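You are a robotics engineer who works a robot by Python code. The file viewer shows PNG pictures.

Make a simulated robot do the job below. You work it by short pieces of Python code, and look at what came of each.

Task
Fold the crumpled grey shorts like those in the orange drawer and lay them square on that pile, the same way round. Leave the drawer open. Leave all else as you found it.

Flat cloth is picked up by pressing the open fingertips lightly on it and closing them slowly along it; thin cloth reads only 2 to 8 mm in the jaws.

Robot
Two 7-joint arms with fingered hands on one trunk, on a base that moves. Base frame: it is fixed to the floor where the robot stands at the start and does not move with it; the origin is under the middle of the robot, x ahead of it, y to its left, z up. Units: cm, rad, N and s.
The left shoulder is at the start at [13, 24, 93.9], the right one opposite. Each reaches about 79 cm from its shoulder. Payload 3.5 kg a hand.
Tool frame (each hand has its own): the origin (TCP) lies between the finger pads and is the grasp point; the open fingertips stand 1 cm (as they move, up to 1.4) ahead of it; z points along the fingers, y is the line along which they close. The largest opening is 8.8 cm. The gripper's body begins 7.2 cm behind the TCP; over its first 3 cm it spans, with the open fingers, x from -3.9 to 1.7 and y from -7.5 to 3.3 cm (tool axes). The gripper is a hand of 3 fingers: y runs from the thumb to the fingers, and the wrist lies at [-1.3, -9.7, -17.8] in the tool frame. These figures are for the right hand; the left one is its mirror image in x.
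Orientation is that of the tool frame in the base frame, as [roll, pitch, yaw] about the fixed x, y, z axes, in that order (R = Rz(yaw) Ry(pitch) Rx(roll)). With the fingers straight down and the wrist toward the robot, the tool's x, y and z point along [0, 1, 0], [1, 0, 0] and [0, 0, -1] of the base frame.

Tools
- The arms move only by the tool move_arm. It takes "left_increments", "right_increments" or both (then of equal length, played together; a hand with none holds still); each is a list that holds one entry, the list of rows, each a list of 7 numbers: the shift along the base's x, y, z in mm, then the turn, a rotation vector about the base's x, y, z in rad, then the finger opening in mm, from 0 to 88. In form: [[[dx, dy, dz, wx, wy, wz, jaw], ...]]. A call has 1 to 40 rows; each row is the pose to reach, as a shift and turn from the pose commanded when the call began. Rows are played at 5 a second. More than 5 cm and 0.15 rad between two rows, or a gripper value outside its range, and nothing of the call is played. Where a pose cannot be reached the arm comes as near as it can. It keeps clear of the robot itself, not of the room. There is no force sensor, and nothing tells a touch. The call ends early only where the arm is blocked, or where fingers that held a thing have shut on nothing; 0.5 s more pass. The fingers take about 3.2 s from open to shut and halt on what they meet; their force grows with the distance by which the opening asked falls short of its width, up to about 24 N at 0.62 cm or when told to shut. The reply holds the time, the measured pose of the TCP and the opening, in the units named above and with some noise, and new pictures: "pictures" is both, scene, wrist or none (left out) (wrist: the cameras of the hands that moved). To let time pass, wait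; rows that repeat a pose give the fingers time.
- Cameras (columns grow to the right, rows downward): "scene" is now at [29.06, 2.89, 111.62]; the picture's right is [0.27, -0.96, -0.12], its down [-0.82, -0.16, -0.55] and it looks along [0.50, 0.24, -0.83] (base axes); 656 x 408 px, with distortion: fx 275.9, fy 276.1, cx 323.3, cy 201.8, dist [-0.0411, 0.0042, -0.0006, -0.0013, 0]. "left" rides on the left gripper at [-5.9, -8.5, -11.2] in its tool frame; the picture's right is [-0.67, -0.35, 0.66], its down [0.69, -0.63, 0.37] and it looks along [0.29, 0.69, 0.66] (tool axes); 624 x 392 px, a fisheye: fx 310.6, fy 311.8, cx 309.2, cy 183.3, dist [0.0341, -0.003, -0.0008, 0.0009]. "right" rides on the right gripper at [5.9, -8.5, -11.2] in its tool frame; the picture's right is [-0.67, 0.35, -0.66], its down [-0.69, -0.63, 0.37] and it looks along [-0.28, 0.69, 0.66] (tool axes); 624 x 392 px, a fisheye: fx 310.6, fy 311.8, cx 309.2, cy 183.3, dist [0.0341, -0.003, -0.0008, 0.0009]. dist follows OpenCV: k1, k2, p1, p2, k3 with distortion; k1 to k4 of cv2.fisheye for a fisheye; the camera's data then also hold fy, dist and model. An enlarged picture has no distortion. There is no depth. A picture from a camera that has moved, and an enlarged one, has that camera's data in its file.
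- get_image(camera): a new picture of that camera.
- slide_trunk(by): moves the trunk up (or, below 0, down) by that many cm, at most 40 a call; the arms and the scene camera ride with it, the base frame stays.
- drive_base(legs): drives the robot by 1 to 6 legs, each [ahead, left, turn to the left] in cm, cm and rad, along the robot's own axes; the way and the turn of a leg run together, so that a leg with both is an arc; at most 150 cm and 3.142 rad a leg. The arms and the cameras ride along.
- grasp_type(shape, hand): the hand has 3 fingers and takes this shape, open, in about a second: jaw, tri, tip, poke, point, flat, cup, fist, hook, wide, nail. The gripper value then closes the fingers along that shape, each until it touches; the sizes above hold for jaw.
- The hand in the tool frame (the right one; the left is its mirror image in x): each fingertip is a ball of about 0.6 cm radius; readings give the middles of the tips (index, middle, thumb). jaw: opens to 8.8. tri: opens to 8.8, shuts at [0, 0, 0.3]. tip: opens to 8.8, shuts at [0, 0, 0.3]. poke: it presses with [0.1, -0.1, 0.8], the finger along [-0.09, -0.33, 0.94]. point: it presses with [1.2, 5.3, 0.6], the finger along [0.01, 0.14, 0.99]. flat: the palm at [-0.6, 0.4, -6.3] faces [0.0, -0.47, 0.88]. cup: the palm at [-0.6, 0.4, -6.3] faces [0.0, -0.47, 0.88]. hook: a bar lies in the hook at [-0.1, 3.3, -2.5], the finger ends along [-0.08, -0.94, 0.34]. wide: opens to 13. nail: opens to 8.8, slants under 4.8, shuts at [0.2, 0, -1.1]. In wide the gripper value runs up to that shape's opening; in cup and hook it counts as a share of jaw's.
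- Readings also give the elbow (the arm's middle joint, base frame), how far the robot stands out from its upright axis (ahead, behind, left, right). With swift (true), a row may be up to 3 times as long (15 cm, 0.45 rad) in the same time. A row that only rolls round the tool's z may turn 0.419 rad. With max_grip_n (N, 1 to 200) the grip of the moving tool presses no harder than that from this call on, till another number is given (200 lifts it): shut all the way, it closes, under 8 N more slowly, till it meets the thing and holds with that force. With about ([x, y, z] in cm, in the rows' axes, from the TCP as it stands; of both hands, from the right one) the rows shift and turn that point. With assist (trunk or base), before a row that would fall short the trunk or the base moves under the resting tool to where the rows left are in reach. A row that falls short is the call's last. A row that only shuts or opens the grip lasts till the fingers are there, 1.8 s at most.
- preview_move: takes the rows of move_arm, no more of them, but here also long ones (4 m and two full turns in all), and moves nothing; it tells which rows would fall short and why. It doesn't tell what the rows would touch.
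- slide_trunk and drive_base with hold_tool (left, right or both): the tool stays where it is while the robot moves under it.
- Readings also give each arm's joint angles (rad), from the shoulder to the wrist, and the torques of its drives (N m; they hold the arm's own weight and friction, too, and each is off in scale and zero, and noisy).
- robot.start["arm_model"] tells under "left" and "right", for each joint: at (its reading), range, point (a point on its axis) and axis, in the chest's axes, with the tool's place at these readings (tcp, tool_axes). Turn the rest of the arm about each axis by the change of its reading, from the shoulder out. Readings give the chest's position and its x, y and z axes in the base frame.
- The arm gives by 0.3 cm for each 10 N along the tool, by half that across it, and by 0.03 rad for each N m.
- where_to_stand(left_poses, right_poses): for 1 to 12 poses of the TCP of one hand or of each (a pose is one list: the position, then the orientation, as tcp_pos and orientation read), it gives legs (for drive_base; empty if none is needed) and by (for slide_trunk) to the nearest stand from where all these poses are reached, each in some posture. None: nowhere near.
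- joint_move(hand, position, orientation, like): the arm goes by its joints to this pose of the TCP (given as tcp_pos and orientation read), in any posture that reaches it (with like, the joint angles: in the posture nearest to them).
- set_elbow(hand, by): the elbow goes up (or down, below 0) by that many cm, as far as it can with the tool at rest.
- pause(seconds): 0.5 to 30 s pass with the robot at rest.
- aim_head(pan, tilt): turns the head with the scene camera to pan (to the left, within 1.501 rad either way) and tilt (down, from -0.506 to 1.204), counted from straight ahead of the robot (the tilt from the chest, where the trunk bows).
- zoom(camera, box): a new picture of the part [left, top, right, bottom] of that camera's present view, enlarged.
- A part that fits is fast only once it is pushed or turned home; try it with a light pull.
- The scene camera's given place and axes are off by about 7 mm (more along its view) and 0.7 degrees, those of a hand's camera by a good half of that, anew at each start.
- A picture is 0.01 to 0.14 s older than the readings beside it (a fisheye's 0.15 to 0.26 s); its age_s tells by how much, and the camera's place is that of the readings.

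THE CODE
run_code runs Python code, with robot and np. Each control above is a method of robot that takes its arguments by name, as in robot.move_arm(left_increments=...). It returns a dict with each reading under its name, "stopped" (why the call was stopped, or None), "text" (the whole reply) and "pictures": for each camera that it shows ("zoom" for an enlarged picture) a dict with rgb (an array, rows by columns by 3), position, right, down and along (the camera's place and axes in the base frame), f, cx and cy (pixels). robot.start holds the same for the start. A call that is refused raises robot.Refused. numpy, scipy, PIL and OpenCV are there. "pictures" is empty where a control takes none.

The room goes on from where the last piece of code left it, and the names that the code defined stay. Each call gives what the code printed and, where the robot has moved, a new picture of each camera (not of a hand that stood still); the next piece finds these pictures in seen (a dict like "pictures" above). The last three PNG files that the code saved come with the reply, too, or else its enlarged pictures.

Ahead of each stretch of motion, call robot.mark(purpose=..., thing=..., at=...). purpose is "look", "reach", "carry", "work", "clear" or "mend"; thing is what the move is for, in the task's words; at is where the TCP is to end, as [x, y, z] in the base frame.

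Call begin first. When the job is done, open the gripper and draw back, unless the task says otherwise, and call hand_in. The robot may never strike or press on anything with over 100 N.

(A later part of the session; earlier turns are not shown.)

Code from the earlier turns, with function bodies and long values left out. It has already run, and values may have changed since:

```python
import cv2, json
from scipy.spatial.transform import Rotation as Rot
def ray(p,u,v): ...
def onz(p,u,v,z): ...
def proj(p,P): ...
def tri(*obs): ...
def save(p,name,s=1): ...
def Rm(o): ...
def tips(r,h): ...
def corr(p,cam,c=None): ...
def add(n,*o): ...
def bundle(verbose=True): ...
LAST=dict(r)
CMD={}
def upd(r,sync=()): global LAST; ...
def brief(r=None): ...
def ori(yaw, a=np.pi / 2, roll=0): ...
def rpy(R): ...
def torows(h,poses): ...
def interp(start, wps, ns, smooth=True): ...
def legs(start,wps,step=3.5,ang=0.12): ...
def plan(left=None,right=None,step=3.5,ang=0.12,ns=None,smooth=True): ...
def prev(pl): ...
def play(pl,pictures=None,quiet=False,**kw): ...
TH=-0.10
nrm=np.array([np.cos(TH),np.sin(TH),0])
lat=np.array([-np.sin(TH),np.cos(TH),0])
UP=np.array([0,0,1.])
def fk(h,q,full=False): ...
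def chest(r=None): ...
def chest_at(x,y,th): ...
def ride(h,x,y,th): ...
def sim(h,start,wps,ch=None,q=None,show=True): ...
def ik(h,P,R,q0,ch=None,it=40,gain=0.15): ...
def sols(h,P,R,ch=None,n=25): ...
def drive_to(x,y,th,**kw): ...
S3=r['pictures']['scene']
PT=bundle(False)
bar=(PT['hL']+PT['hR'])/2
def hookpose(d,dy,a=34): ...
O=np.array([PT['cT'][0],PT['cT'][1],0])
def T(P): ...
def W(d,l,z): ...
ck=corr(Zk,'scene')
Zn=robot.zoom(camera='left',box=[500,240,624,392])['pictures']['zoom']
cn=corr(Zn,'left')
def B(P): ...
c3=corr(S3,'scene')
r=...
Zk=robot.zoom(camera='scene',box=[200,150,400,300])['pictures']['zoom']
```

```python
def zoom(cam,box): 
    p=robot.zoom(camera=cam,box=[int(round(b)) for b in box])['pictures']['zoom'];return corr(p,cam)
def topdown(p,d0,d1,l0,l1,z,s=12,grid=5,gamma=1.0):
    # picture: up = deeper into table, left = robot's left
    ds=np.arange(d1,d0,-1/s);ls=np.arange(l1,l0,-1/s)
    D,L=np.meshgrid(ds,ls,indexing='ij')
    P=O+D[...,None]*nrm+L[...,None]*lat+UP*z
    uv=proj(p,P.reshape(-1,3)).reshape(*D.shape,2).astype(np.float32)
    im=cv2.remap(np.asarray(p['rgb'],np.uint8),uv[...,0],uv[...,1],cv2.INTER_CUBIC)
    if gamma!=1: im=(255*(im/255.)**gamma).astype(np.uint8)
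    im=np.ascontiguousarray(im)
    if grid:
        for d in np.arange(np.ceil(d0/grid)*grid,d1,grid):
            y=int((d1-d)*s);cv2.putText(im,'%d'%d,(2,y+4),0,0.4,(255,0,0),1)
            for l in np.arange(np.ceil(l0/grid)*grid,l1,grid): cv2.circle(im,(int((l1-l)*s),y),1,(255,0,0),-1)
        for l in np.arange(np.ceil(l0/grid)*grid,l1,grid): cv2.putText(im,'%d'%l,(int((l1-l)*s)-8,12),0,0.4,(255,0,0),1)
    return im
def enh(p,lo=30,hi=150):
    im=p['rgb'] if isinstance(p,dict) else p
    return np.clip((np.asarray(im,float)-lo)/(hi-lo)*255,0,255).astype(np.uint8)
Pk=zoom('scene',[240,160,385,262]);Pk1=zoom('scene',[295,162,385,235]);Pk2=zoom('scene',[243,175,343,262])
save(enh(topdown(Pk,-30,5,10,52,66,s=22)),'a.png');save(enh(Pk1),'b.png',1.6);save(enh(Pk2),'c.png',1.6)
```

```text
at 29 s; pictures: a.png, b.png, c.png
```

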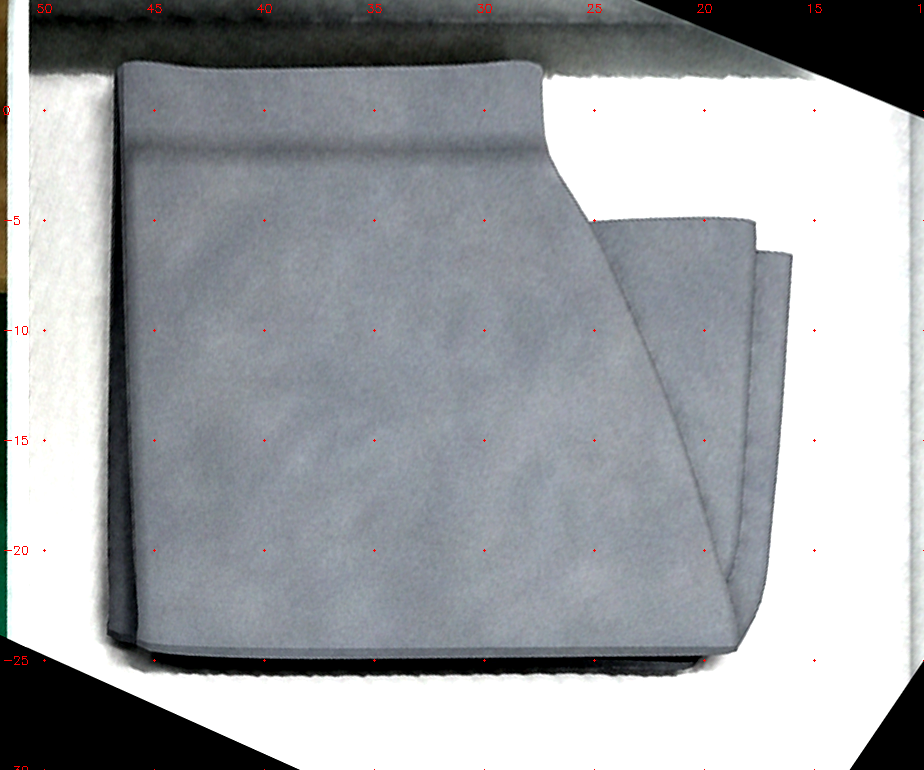

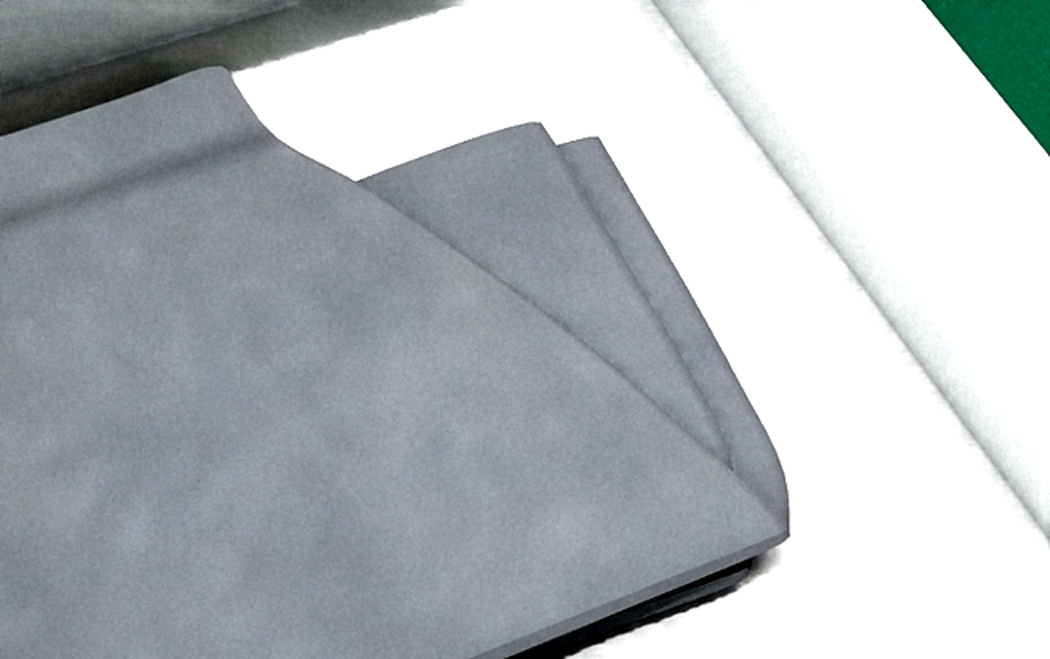

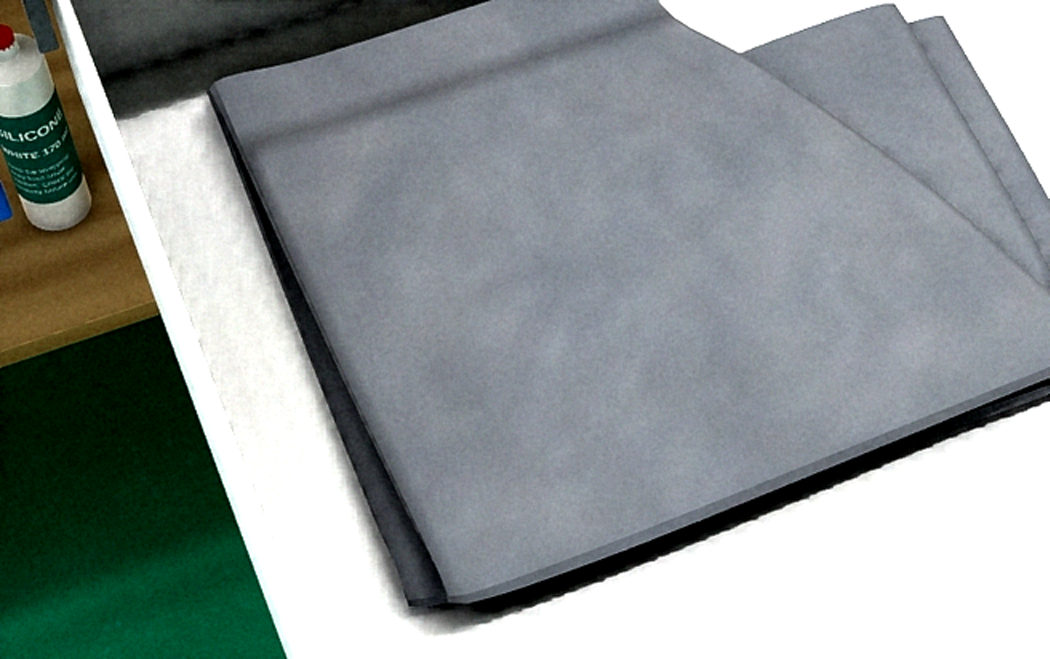

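```python
robot.mark(purpose="work",thing="orange drawer",at=[float(x) for x in hookpose(45,0.2)[0]])
r=play({'right':[hookpose(d,0.2) for d in [42.5,43,43.5,44,44.5]]},pictures='both')
print(r['right_fingertips'],r['right_joint torques'],T(r['right_tcp_pos']))
Pk=zoom('scene',[235,155,395,275])
save(enh(topdown(Pk,-35,10,10,52,66,s=16),20,220),'a.png')
```

```text
t 30.3 stopped None
left [41.36, 76.73, 107.8] [3.142, 0.0, 1.478] w 8.78 q [-0.077, 2.229, 0.23, 2.121, 1.848, -0.859, 1.096] elb [8.2, 94.1, 133.8]
right [14.44, 17.9, 64.42] [2.185, -0.002, 1.663] w 4.0 q [-0.005, 0.819, -1.381, 1.342, 0.749, 1.733, -1.021] elb [-8.5, 3.6, 93.2]
base [-6.67, 47.51, -0.095] trunk [-23.7, 21.7] chest [-5.48, 47.6, 116.06] out [52.0, 25.0, 55.0, 51.0]
[[0.68, 2.96, -1.41], [-0.89, 3.11, -0.98], [4.27, 3.98, -3.48]] [-8.21, 5.83, -5.78, 3.02, -1.87, -0.62, 0.13] [-46.27  29.87  64.42]
at 30 s; pictures: scene, right, a.png
```

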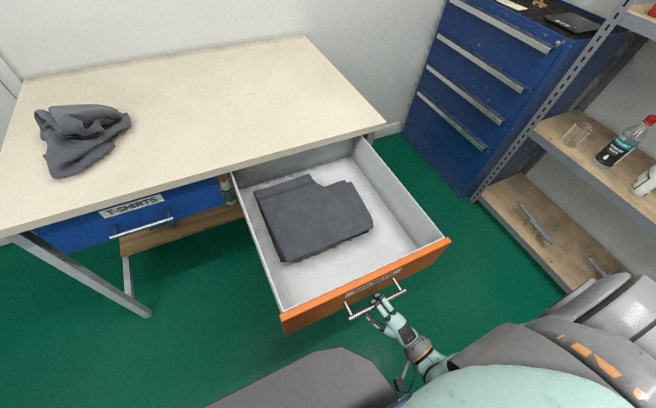

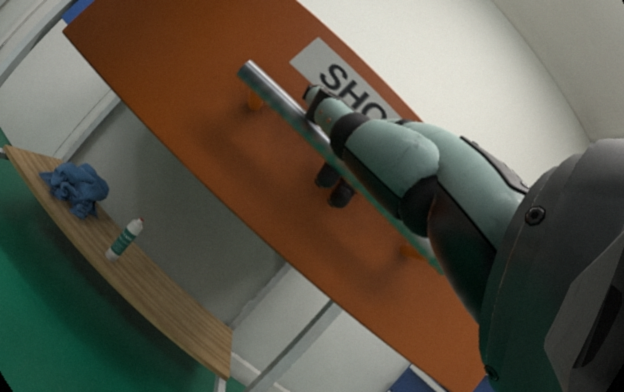

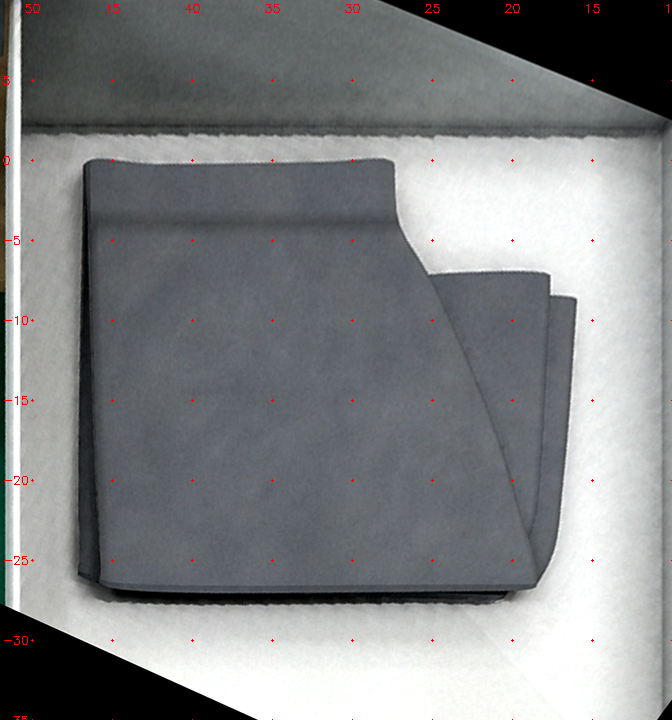

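```python
PILE_A=Pk
p,R,_=hookpose(43.3,0.2)
wps=[(p,R,88),(p+UP*2.8,R,88),(p+UP*9-nrm*2,R,88),(W(-46,30,84),ori(TH+0.3,np.radians(50)),88),(W(-26,30,97),ori(TH+0.5),88)]
pl=plan(right=wps,ns=[1,2,3,4,8]);prev(pl)
q=sim('right',CMD['right'],wps)
```

```text
right hand would fall short: row 11, 12, 13, 14, 15, 16, 17, 18 (row 11: joint 4 at its end (1 is at the shoulder); short by 0.4 cm and 0.017 rad; another posture of the arm reaches the last pose; with assist the robot looks for a place from which the rows are in reach)
right fingertips at the last pose, as now bent (base frame): [[36.9, 17.8, 98.5], [37.8, 16.5, 98.0], [36.6, 21.5, 100.6]]
[14.95 17.98 64.56] err 0.00 q [-0.01  0.81 -1.35  1.32  0.73  1.71 -1.  ] elbow [-8.53  3.81 92.81] wrist [-4.98 14.71 66.47]
[14.95 17.98 67.36] err 0.00 q [-0.05  0.89 -1.31  1.49  0.75  1.66 -1.04] elbow [-9.44  2.04 94.66] wrist [-4.98 14.71 69.27]
[12.96 18.18 73.56] err 0.00 q [-0.16  1.05 -1.25  1.8   0.75  1.61 -1.14] elbow [-11.94  -0.84  98.98] wrist [-6.97 14.91 75.47]
[14.72 18.01 84.  ] err 0.00 q [-0.13  1.54 -1.22  2.41  1.24  1.29 -1.26] elbow [ -8.41  -6.47 111.92] wrist [-3.51 13.02 91.39]
[34.62 16.01 97.  ] err 3.89 q [ 2.31  1.57 -2.52  2.21  1.33 -0.45  0.84] elbow [  6.34  -2.21 130.78] wrist [ 26.17  11.07 114.79]
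at 30 s; pictures: scene
```

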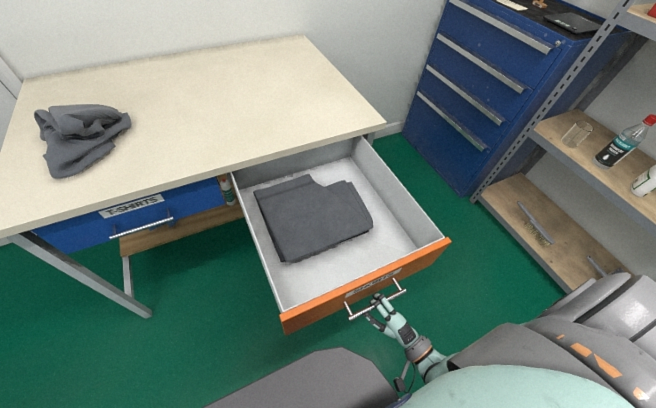

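```python
p,R,_=hookpose(43.3,0.2)
wps=[(p,R,88),(p+UP*2.8,R,88),(p+UP*9-nrm*1.8,R,88),(p+UP*18-nrm*1.0,ori(TH+0.25,np.radians(40)),88)]
pl=plan(right=wps,ns=[1,2,3,3]);prev(pl)
q0=sim('right',CMD['right'],wps)
Pr=W(-20,32,97);Rr=ori(TH+0.5,np.radians(75))
ss=sols('right',Pr,Rr)
qp,e=ik('right',Pr,Rr,[1.0,0.8,-1.1,1.85,1.2,-1.2,0.8],gain=0);print(qp,e)
cp,cR=chest()
for s in np.linspace(0,1,11):
    P,RT,pts,ax=fk('right',q0+(qp-q0)*s,True);print(round(s,1),T(cp+cR@P),'wrist',T(cp+cR@pts[5]),'z',(cR@RT)[:,2],'cam',T(cp+cR@(P+RT@[5.9,-8.5,-11.2])))
```

```text
every row is in reach
right fingertips at the last pose, as now bent (base frame): [[14.6, 19.0, 85.8], [15.3, 17.4, 85.6], [13.2, 22.3, 88.0]]
[14.95 17.98 64.56] err 0.00 q [-0.01  0.81 -1.35  1.32  0.73  1.71 -1.  ] elbow [-8.53  3.81 92.81] wrist [-4.98 14.71 66.47]
[14.95 17.98 67.36] err 0.00 q [-0.05  0.89 -1.31  1.49  0.75  1.66 -1.04] elbow [-9.44  2.04 94.66] wrist [-4.98 14.71 69.27]
[13.16 18.16 73.56] err 0.00 q [-0.16  1.05 -1.25  1.8   0.75  1.61 -1.14] elbow [-11.83  -0.86  98.96] wrist [-6.77 14.89 75.47]
[13.96 18.08 82.56] err 0.00 q [-0.2   1.37 -1.2   2.25  0.97  1.46 -1.25] elbow [-10.74  -5.15 107.45] wrist [-5.48 13.86 86.56]
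[ 2.   -0.28  2.26  2.12  0.04 -2.06 -1.32] elbow [ 24.61  38.14 119.62]
[ 0.42  0.75  0.04  2.09 -2.68  1.57  2.71] elbow [ 6.07  2.74 95.52]
[ 1.22  1.59 -1.31  2.13 -2.35  0.53 -2.48] elbow [  6.34  -5.28 120.58]
[-0.96  2.38  0.7   1.99  0.23 -0.19  1.88] elbow [  8.41   0.14 129.32]
[ 0.44  0.55  0.16  2.09  1.39 -1.78  0.46] elbow [ 7.41  7.13 92.42]
[ 1.48  1.6  -1.62  2.13  0.94 -0.44  1.05] elbow [  6.99  -4.68 122.92]
[ 0.78 -0.19  0.75  2.12  2.39  2.54  1.3 ] elbow [15.75 28.03 92.49]
[ 1.99 -0.28  2.24  2.12  1.78  2.08  0.44] elbow [ 24.58  38.23 119.28]
[ 0.77  1.48 -0.74  2.11  1.23 -0.73  0.75] 4.426493601954413e-06
0.0 [-46.77  30.    82.56] wrist [-65.68  23.86  86.56] z [ 0.76  0.11 -0.64] cam [-61.83  32.25  83.25]
0.1 [-43.68  32.83  83.28] wrist [-61.27  23.31  86.66] z [ 0.74  0.27 -0.62] cam [-58.91  32.39  83.8 ]
0.2 [-41.06  35.15  83.86] wrist [-56.86  22.91  87.35] z [ 0.67  0.4  -0.62] cam [-56.02  32.29  84.62]
0.3 [-38.67  36.83  84.33] wrist [-52.54  22.67  88.64] z [ 0.58  0.48 -0.66] cam [-53.07  32.03  85.78]
0.4 [-36.31  37.83  84.82] wrist [-48.4   22.56  90.51] z [ 0.49  0.51 -0.71] cam [-50.04  31.69  87.34]
0.5 [-33.83  38.14  85.47] wrist [-44.52  22.59  92.94] z [ 0.4   0.49 -0.77] cam [-46.94  31.39  89.35]
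0.6 [-31.17  37.82  86.49] wrist [-40.99  22.74  95.88] z [ 0.33  0.44 -0.83] cam [-43.84  31.19  91.81]
0.7 [-28.36  36.95  88.04] wrist [-37.87  22.99  99.29] z [ 0.28  0.37 -0.89] cam [-40.79  31.16  94.71]
0.8 [-25.46  35.62  90.25] wrist [-35.24  23.34 103.1 ] z [ 0.25  0.28 -0.93] cam [-37.85  31.29  98.  ]
0.9 [-22.62  33.95  93.23] wrist [-33.15  23.75 107.26] z [ 0.23  0.19 -0.95] cam [-35.1   31.55 101.65]
1.0 [-20.  32.  97.] wrist [-31.64  24.2  111.67] z [ 0.24  0.1  -0.97] cam [-32.58  31.85 105.62]
at 30 s; pictures: scene
```

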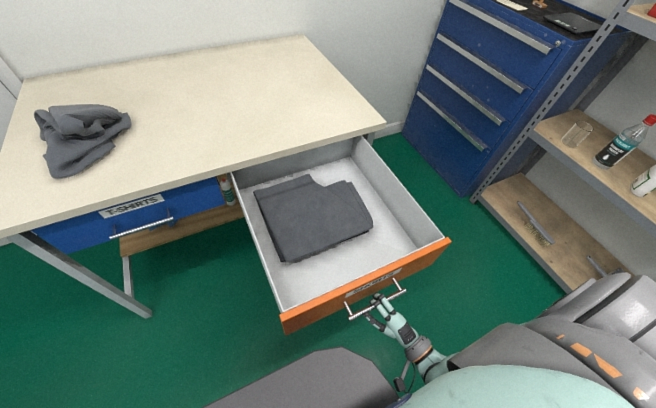

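```python
def fl(a): return [float(x) for x in a]
def jm(h,P,R,like):
    r=upd(robot.joint_move(hand=h,position=fl(P),orientation=fl(rpy(R)),like=fl(like)),(h,));CMD[h][0]=np.array(P,float);CMD[h][1]=R;brief(r);return r
robot.mark(purpose="clear",thing="orange drawer handle",at=fl(Pr))
r=play(pl,quiet=True)
if not r['stopped']:
    qp,e=ik('right',Pr,Rr,[0.65,1.1,-0.5,2.1,1.25,-1.15,0.6],gain=0)
    jm('right',Pr,Rr,qp)
    upd(robot.grasp_type(shape='jaw',hand='right'))
pr=corr(robot.get_image(camera='right')['pictures']['right'],'right')
PILE_S=zoom('scene',[235,155,395,275])
uv=proj(pr,[W(d,l,66) for d in(-28,1) for l in(15,48)]);print(uv)
```

```text
t 35.9 stopped None
left [41.2, 76.74, 107.87] [3.142, 0.0, 1.478] w 8.78 q [-0.079, 2.231, 0.232, 2.119, 1.848, -0.857, 1.096] elb [8.3, 94.0, 133.8]
right [40.79, 17.38, 96.96] [2.882, -0.003, 1.973] w 3.98 q [0.518, 1.272, -0.356, 2.105, 1.335, -1.0, 0.635] elb [4.4, -4.9, 108.1]
base [-6.68, 47.51, -0.095] trunk [-23.7, 21.7] chest [-5.7, 47.62, 116.05] out [56.0, 25.0, 55.0, 59.0]
[[146.59 491.3 ]
 [ 13.34 232.79]
 [284.13 367.06]
 [188.16 196.2 ]]
at 37 s; pictures: scene, right, 074_zoom.png
```

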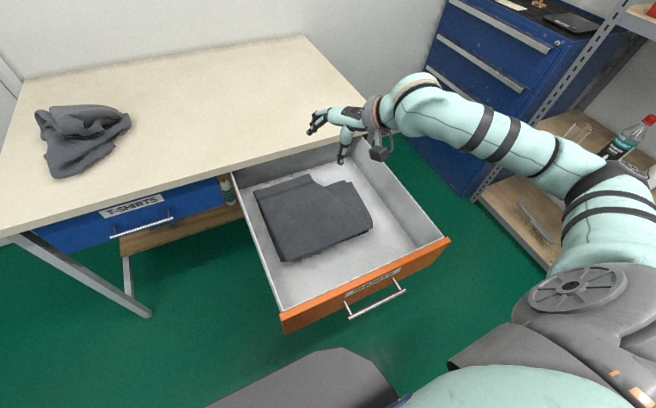

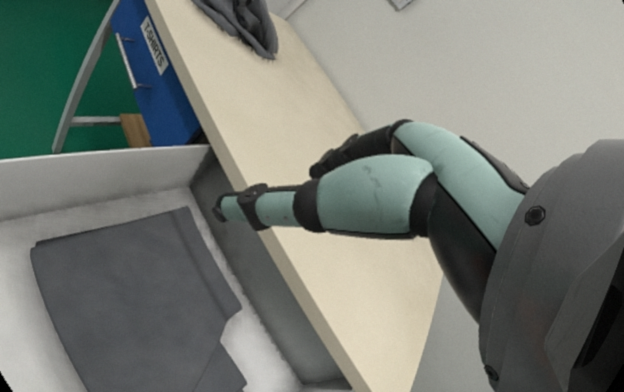

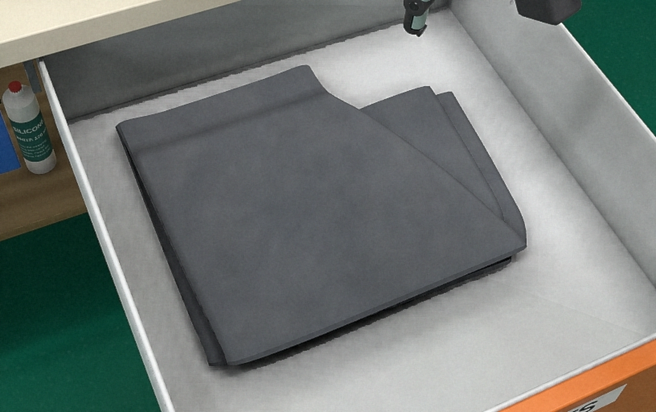

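```python
PILE_R=zoom('right',[0,150,290,392])
save(enh(PILE_R,20,200),'a.png',1.5);save(enh(PILE_S,20,200),'b.png',1.5)
print(LAST['right_fingertips'],LAST['right_gripper_width'])
```

```text
[[0.48, 4.94, 0.26], [-0.87, 4.78, 0.31], [0.68, -4.61, 0.32]] 8.29
at 37 s; pictures: a.png, b.png
```

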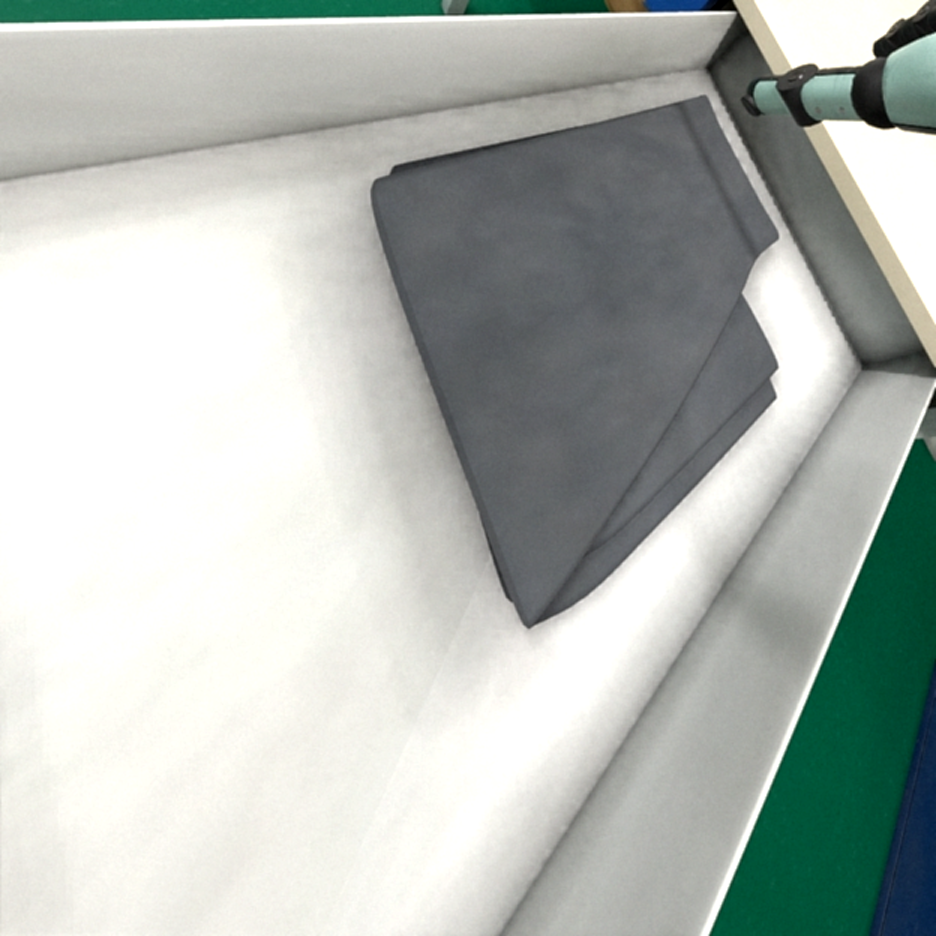

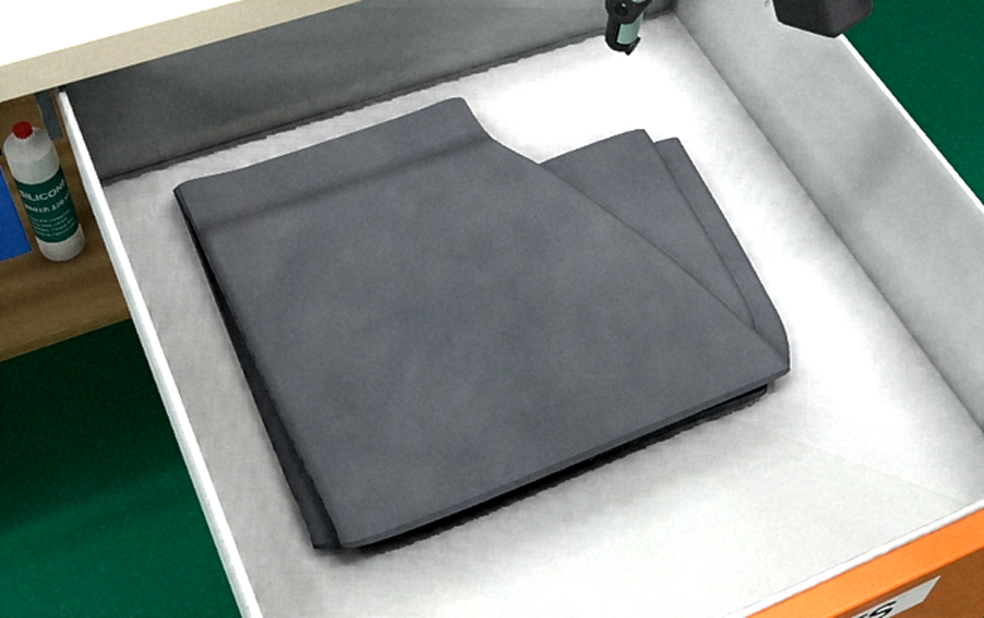

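```python
PILE={}
for n,a,b in [('waistL',(177,187),(707,97)),('waistR',(463,99),(777,237)),('legIn',(643,130),(777,366)),('legOut',(678,139),(776,396)),('foldR',(789,371),(529,627)),('foldL',(340,546),(374,183)),('lowL',(314,547),(393,167)),('floorBR',(672,8),(862,368))]:
    X,e=tri((PILE_S,a[0]/1.5,a[1]/1.5),(PILE_R,b[0]/1.5,b[1]/1.5));PILE[n]=T(X);print(n,T(X),e)
st=W(-31,76,0)
robot.mark(purpose="reach",thing="crumpled grey shorts",at=fl(W(15,85,100)))
bx,by,bt=LAST['robot x, y, heading'];d=B(st);print(d)
r=upd(robot.drive_base(legs=[[12,float(d[1])-1.5,0],[float(d[0])-12,1.5,0]]),('left','right'));brief(r)
r=upd(robot.aim_head(pan=0.0,tilt=0.75))
```

```text
waistL [ 1.07 46.37 64.61] [0.1, 0.1]
waistR [-0.02 27.29 65.71] [0.07, 0.07]
legIn [-5.69 16.67 63.88] [0.08, 0.08]
legOut [-6.57 14.37 62.91] [0.14, 0.14]
foldR [-26.2   17.82  64.6 ] [0.1, 0.1]
foldL [-26.2   45.72  65.26] [0.16, 0.16]
lowL [-25.04  46.91  64.03] [0.05, 0.05]
floorBR [ 6.01  7.55 61.29] [0.13, 0.13]
[39.33 18.58  0.  ]
t 40.4 stopped None
left [81.61, 92.12, 107.78] [-3.14, -0.002, 1.485] w 8.78 q [-0.08, 2.232, 0.232, 2.117, 1.85, -0.857, 1.094] elb [48.4, 109.1, 133.8]
right [81.59, 32.75, 96.85] [2.883, -0.003, 1.98] w 8.16 q [0.518, 1.271, -0.358, 2.103, 1.335, -1.0, 0.634] elb [45.3, 10.2, 108.1]
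base [33.86, 62.52, -0.085] trunk [-23.7, 21.7] chest [34.91, 62.65, 116.04] out [56.0, 26.0, 55.0, 59.0]
at 42 s; pictures: scene, right, left
```

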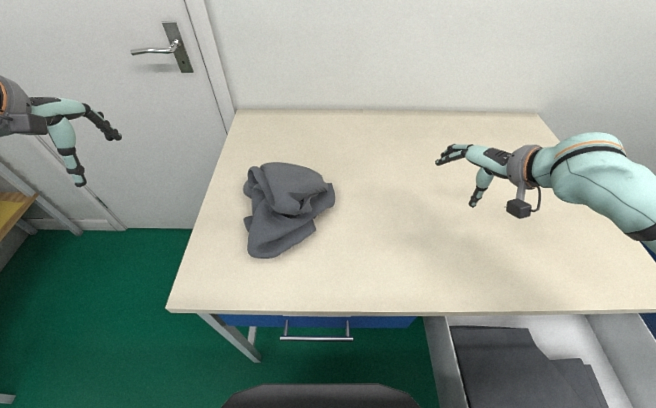

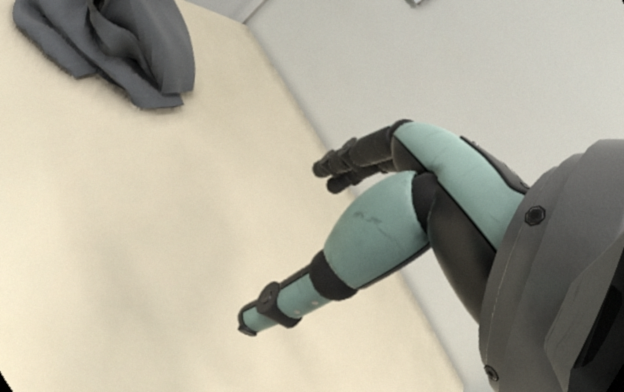

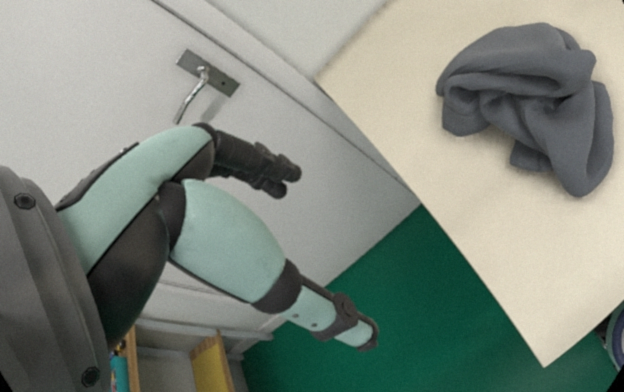

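```python
H1=zoom('scene',[232,155,346,265]);H2=zoom('left',[425,10,624,210]);H3=zoom('right',[0,0,210,130])
save(enh(H1,30,170),'a.png',2.2);save(enh(H2,30,170),'b.png',1.7);save(enh(H3,30,170),'c.png',1.7)
S4=corr(seen['scene'],'scene')
print(T(onz(S4,166,308,79.6)),T(onz(S4,237,110,79.6)),T(onz(S4,537,113,79.6)),T(onz(S4,600,311,79.6)))
```

```text
[ -0.08 108.01  79.6 ] [ 68.66 107.88  79.6 ] [68.82  0.36 79.6 ] [-0.5  20.42 79.6 ]
at 44 s; pictures: a.png, b.png, c.png
```

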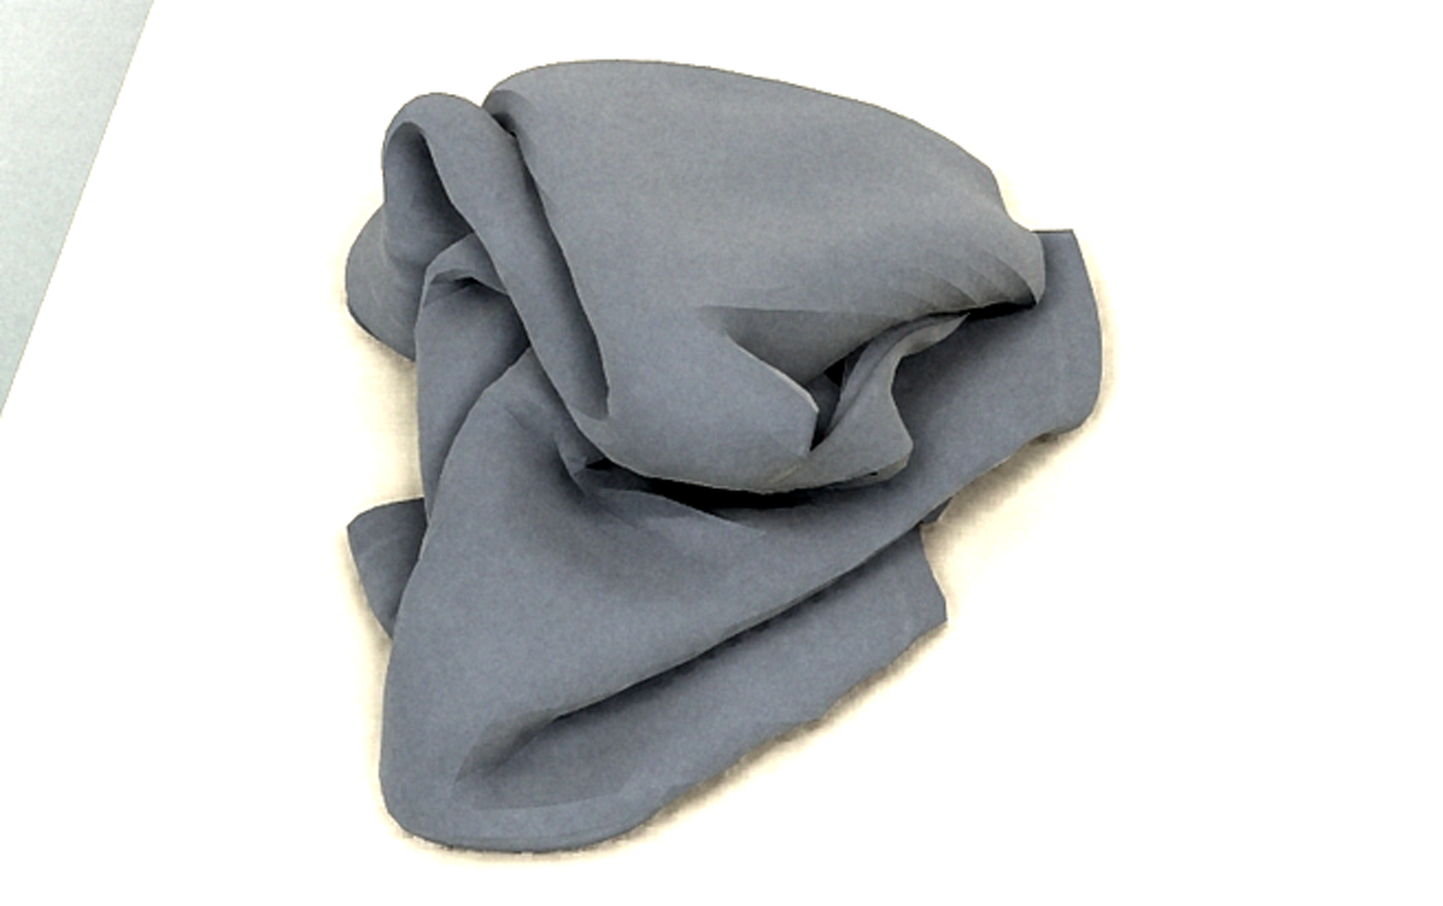

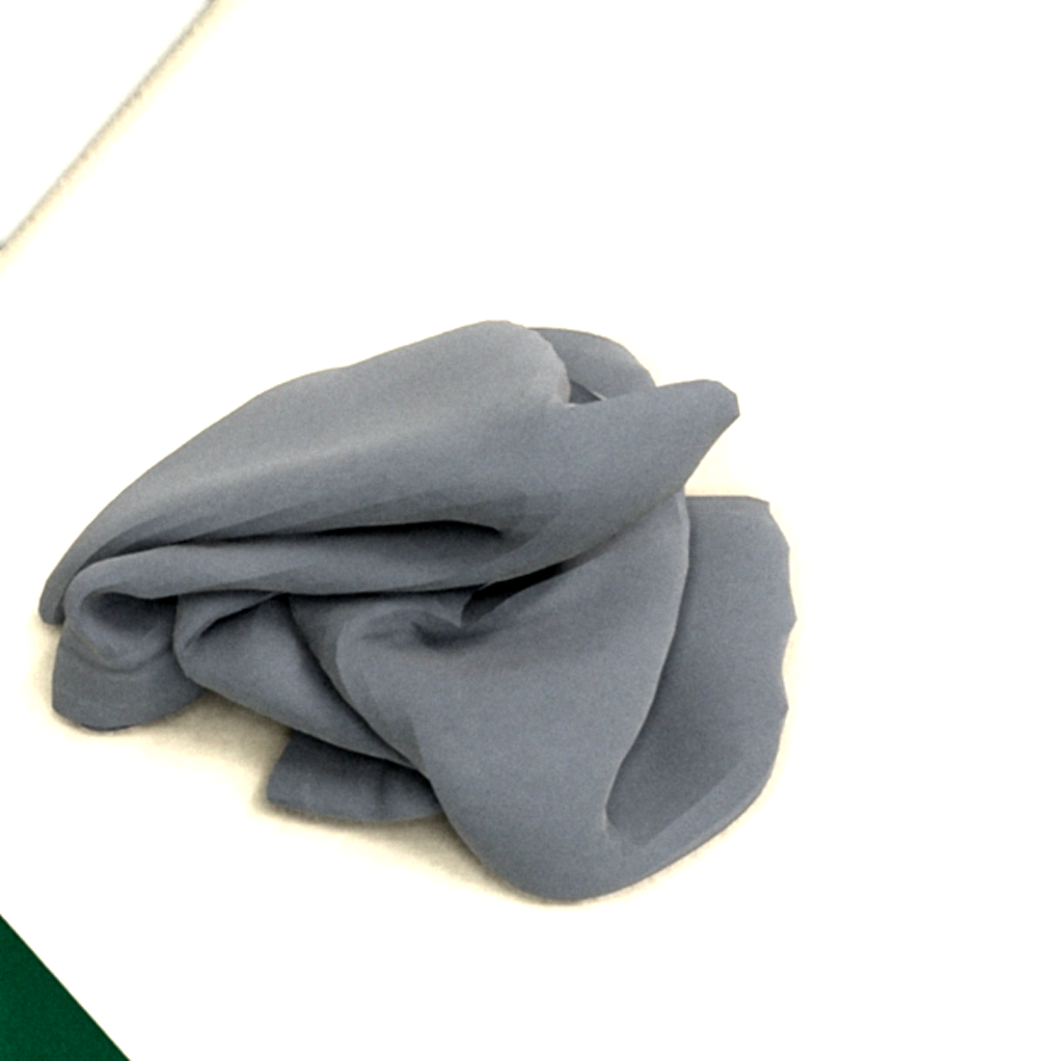

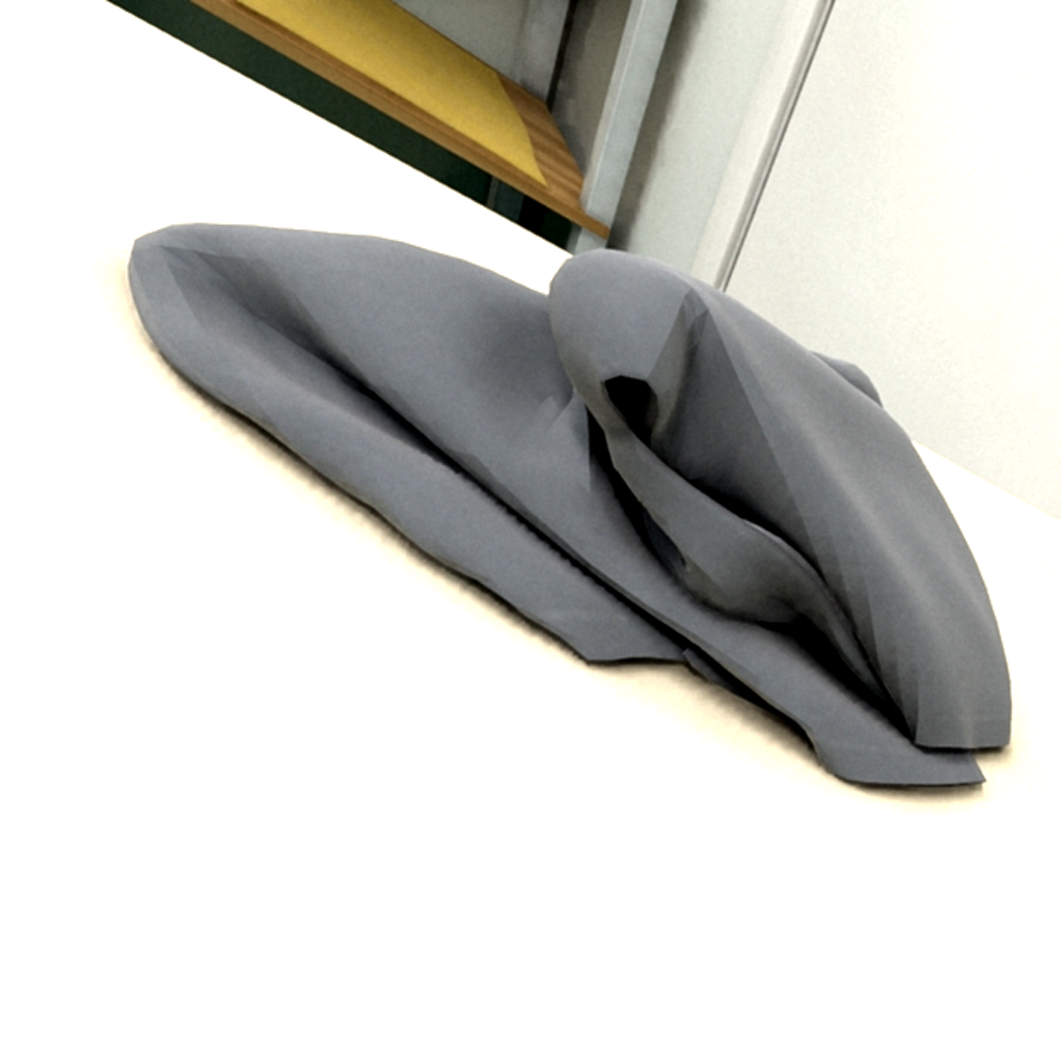

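```python
def zavg(cam,box,n=4):
    ps=[zoom(cam,box) for i in range(n)];p=dict(ps[0]);p['rgb']=np.mean([q['rgb'] for q in ps],0).astype(np.uint8);return p
G1=zavg('left',[490,120,570,190]);G2=zavg('left',[428,65,508,145]);G3=zavg('scene',[235,165,295,240])
save(enh(G1,40,130),'a.png',1.5);save(enh(G2,40,130),'b.png',1.5);save(enh(G3,40,140),'c.png',2)
for n,a,b in [('C',(348,525),(268,797)),('C2',(424,497),(292,733)),('A',(945,620),(768,503)),('nose',(815,420),(738,400)),('near',(420,840),(560,898))]:
    X,e=tri((H1,a[0]/2.2,a[1]/2.2),(H2,b[0]/1.7,b[1]/1.7));print(n,T(X),e)
for n,a,b in [('A',(945,620),(590,660)),('B',(1075,232),(985,782)),('D',(1037,300),(917,744))]:
    X,e=tri((H1,a[0]/2.2,a[1]/2.2),(H3,b[0]/1.7,b[1]/1.7));print(n,T(X),e)
```

```text
C [20.7  95.91 81.2 ] [0.0, 0.0]
C2 [21.58 93.58 81.93] [0.34, 0.34]
A [18.17 78.48 80.34] [0.03, 0.03]
nose [18.11 81.69 89.26] [0.28, 0.28]
near [11.9  92.7  78.94] [0.12, 0.12]
A [18.35 78.5  80.03] [0.01, 0.01]
B [33.   74.64 80.59] [0.03, 0.03]
D [29.44 75.88 81.25] [0.01, 0.01]
at 49 s; pictures: a.png, b.png, c.png
```

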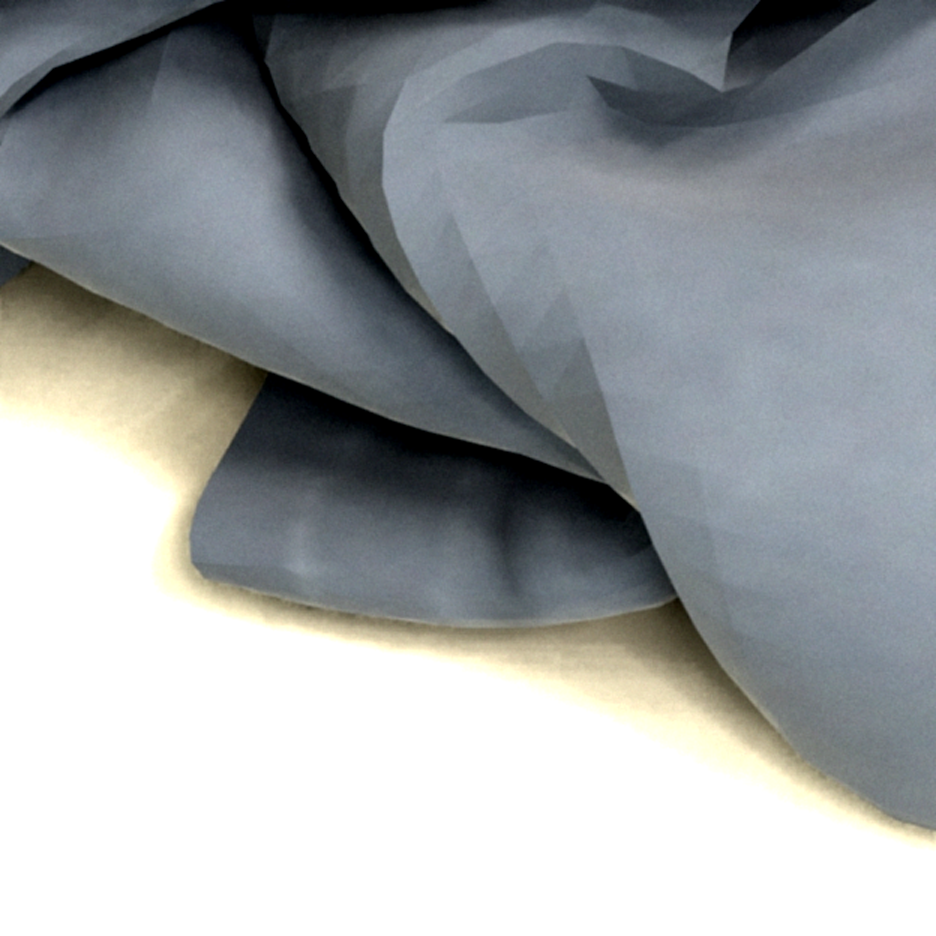

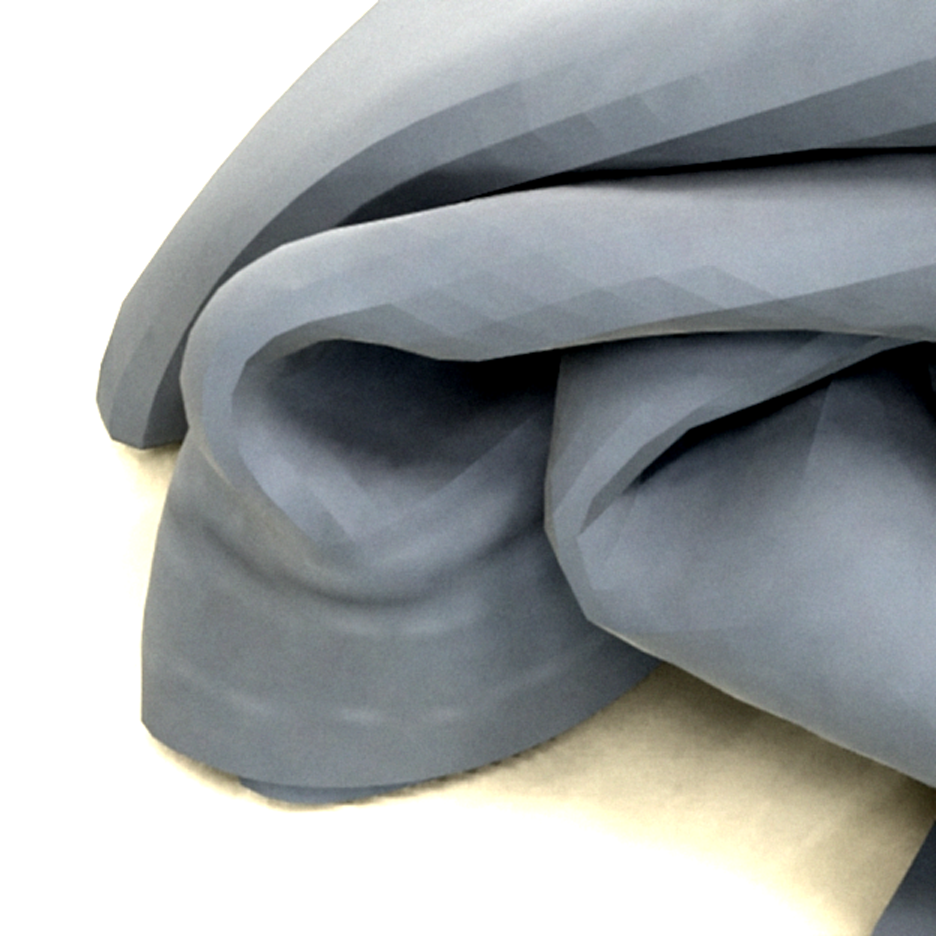

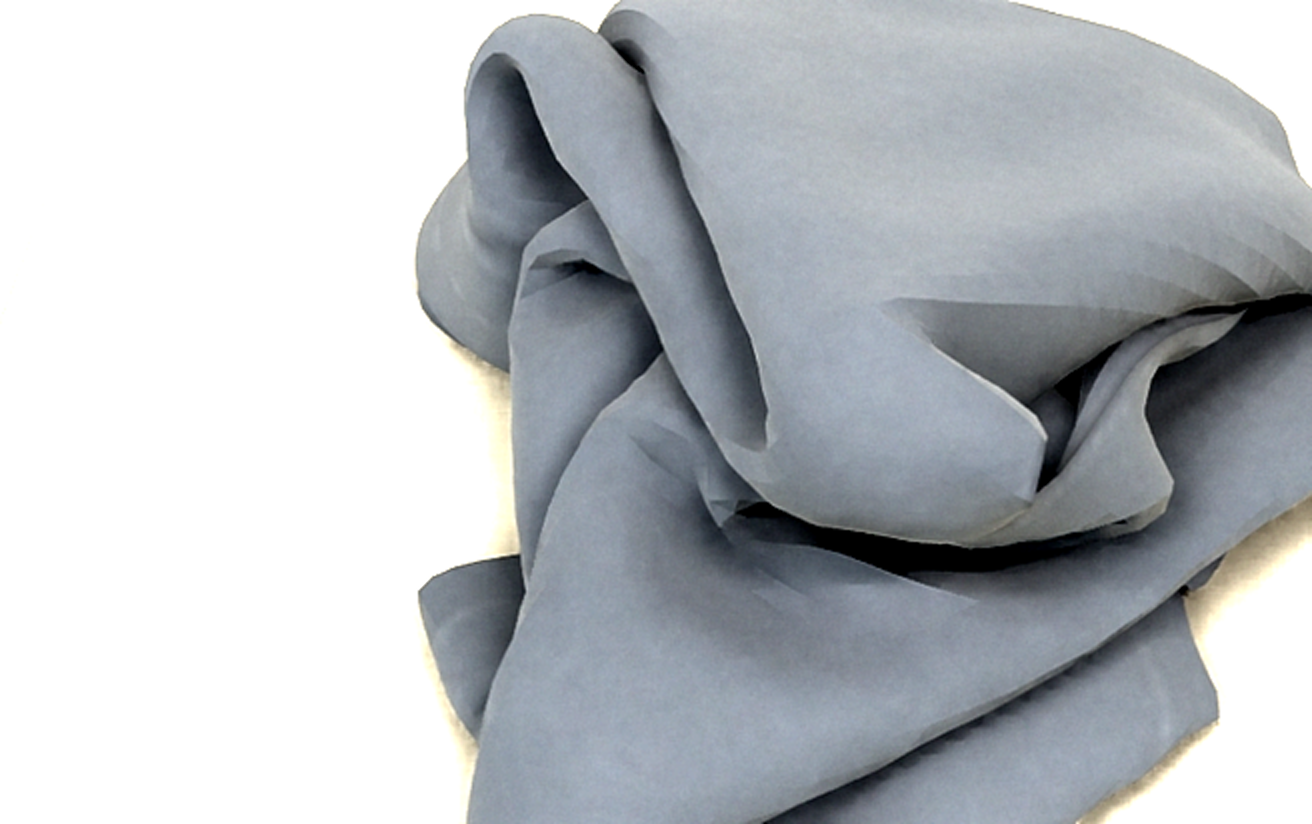

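```python
for z in (80.2,81.2):
  print(z)
  for n,a in [('F',(143,720)),('e1',(400,785)),('e2',(660,665)),('under',(300,803)),('side',(143,620)),('dark',(380,600)),('topleg',(125,445))]:
    print(n,T(onz(G2,a[0]/1.5,a[1]/1.5,z)))
  for a in [(418,265),(425,312),(510,372),(468,160)]: print('scene',T(onz(G3,a[0]/2,a[1]/2,z)))
save(enh(topdown(H1,5,45,68,105,80.5,s=22),30,170),'a.png')
save(enh(topdown(H2,5,45,68,105,80.5,s=22),30,170),'b.png')
for z in(60,70,80,90):print(z,T(onz(S4,320,384,z)),T(onz(S4,225,406,z)),T(onz(S4,418,406,z)))
print(T([*LAST['robot x, y, heading'][:2],0]))
```

```text
80.2
F [32.86 98.18 80.2 ]
e1 [28.6  96.65 80.2 ]
e2 [27.21 93.2  80.2 ]
under [29.56 97.73 80.2 ]
side [34.42 96.9  80.2 ]
dark [31.43 94.56 80.2 ]
topleg [37.57 94.72 80.2 ]
scene [30.99 98.15 80.2 ]
scene [29.5 97.7 80.2]
scene [27.68 95.35 80.2 ]
scene [34.47 97.58 80.2 ]
81.2
F [32.13 98.33 81.2 ]
e1 [27.98 96.84 81.2 ]
e2 [26.63 93.49 81.2 ]
under [28.92 97.9  81.2 ]
side [33.65 97.09 81.2 ]
dark [30.74 94.81 81.2 ]
topleg [36.72 94.96 81.2 ]
scene [30.12 97.76 81.2 ]
scene [28.66 97.31 81.2 ]
scene [26.86 95.   81.2 ]
scene [33.53 97.19 81.2 ]
60 [-10.81  77.26  60.  ] [-15.41  98.34  60.  ] [-15.02  55.33  60.  ]
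70 [-11.62  77.13  70.  ] [-15.61  95.41  70.  ] [-15.27  58.13  70.  ]
80 [-12.44  77.01  80.  ] [-15.82  92.47  80.  ] [-15.53  60.92  80.  ]
90 [-13.26  76.88  90.  ] [-16.02  89.54  90.  ] [-15.79  63.72  90.  ]
[-31.41  76.2    0.  ]
at 49 s; pictures: a.png, b.png
```

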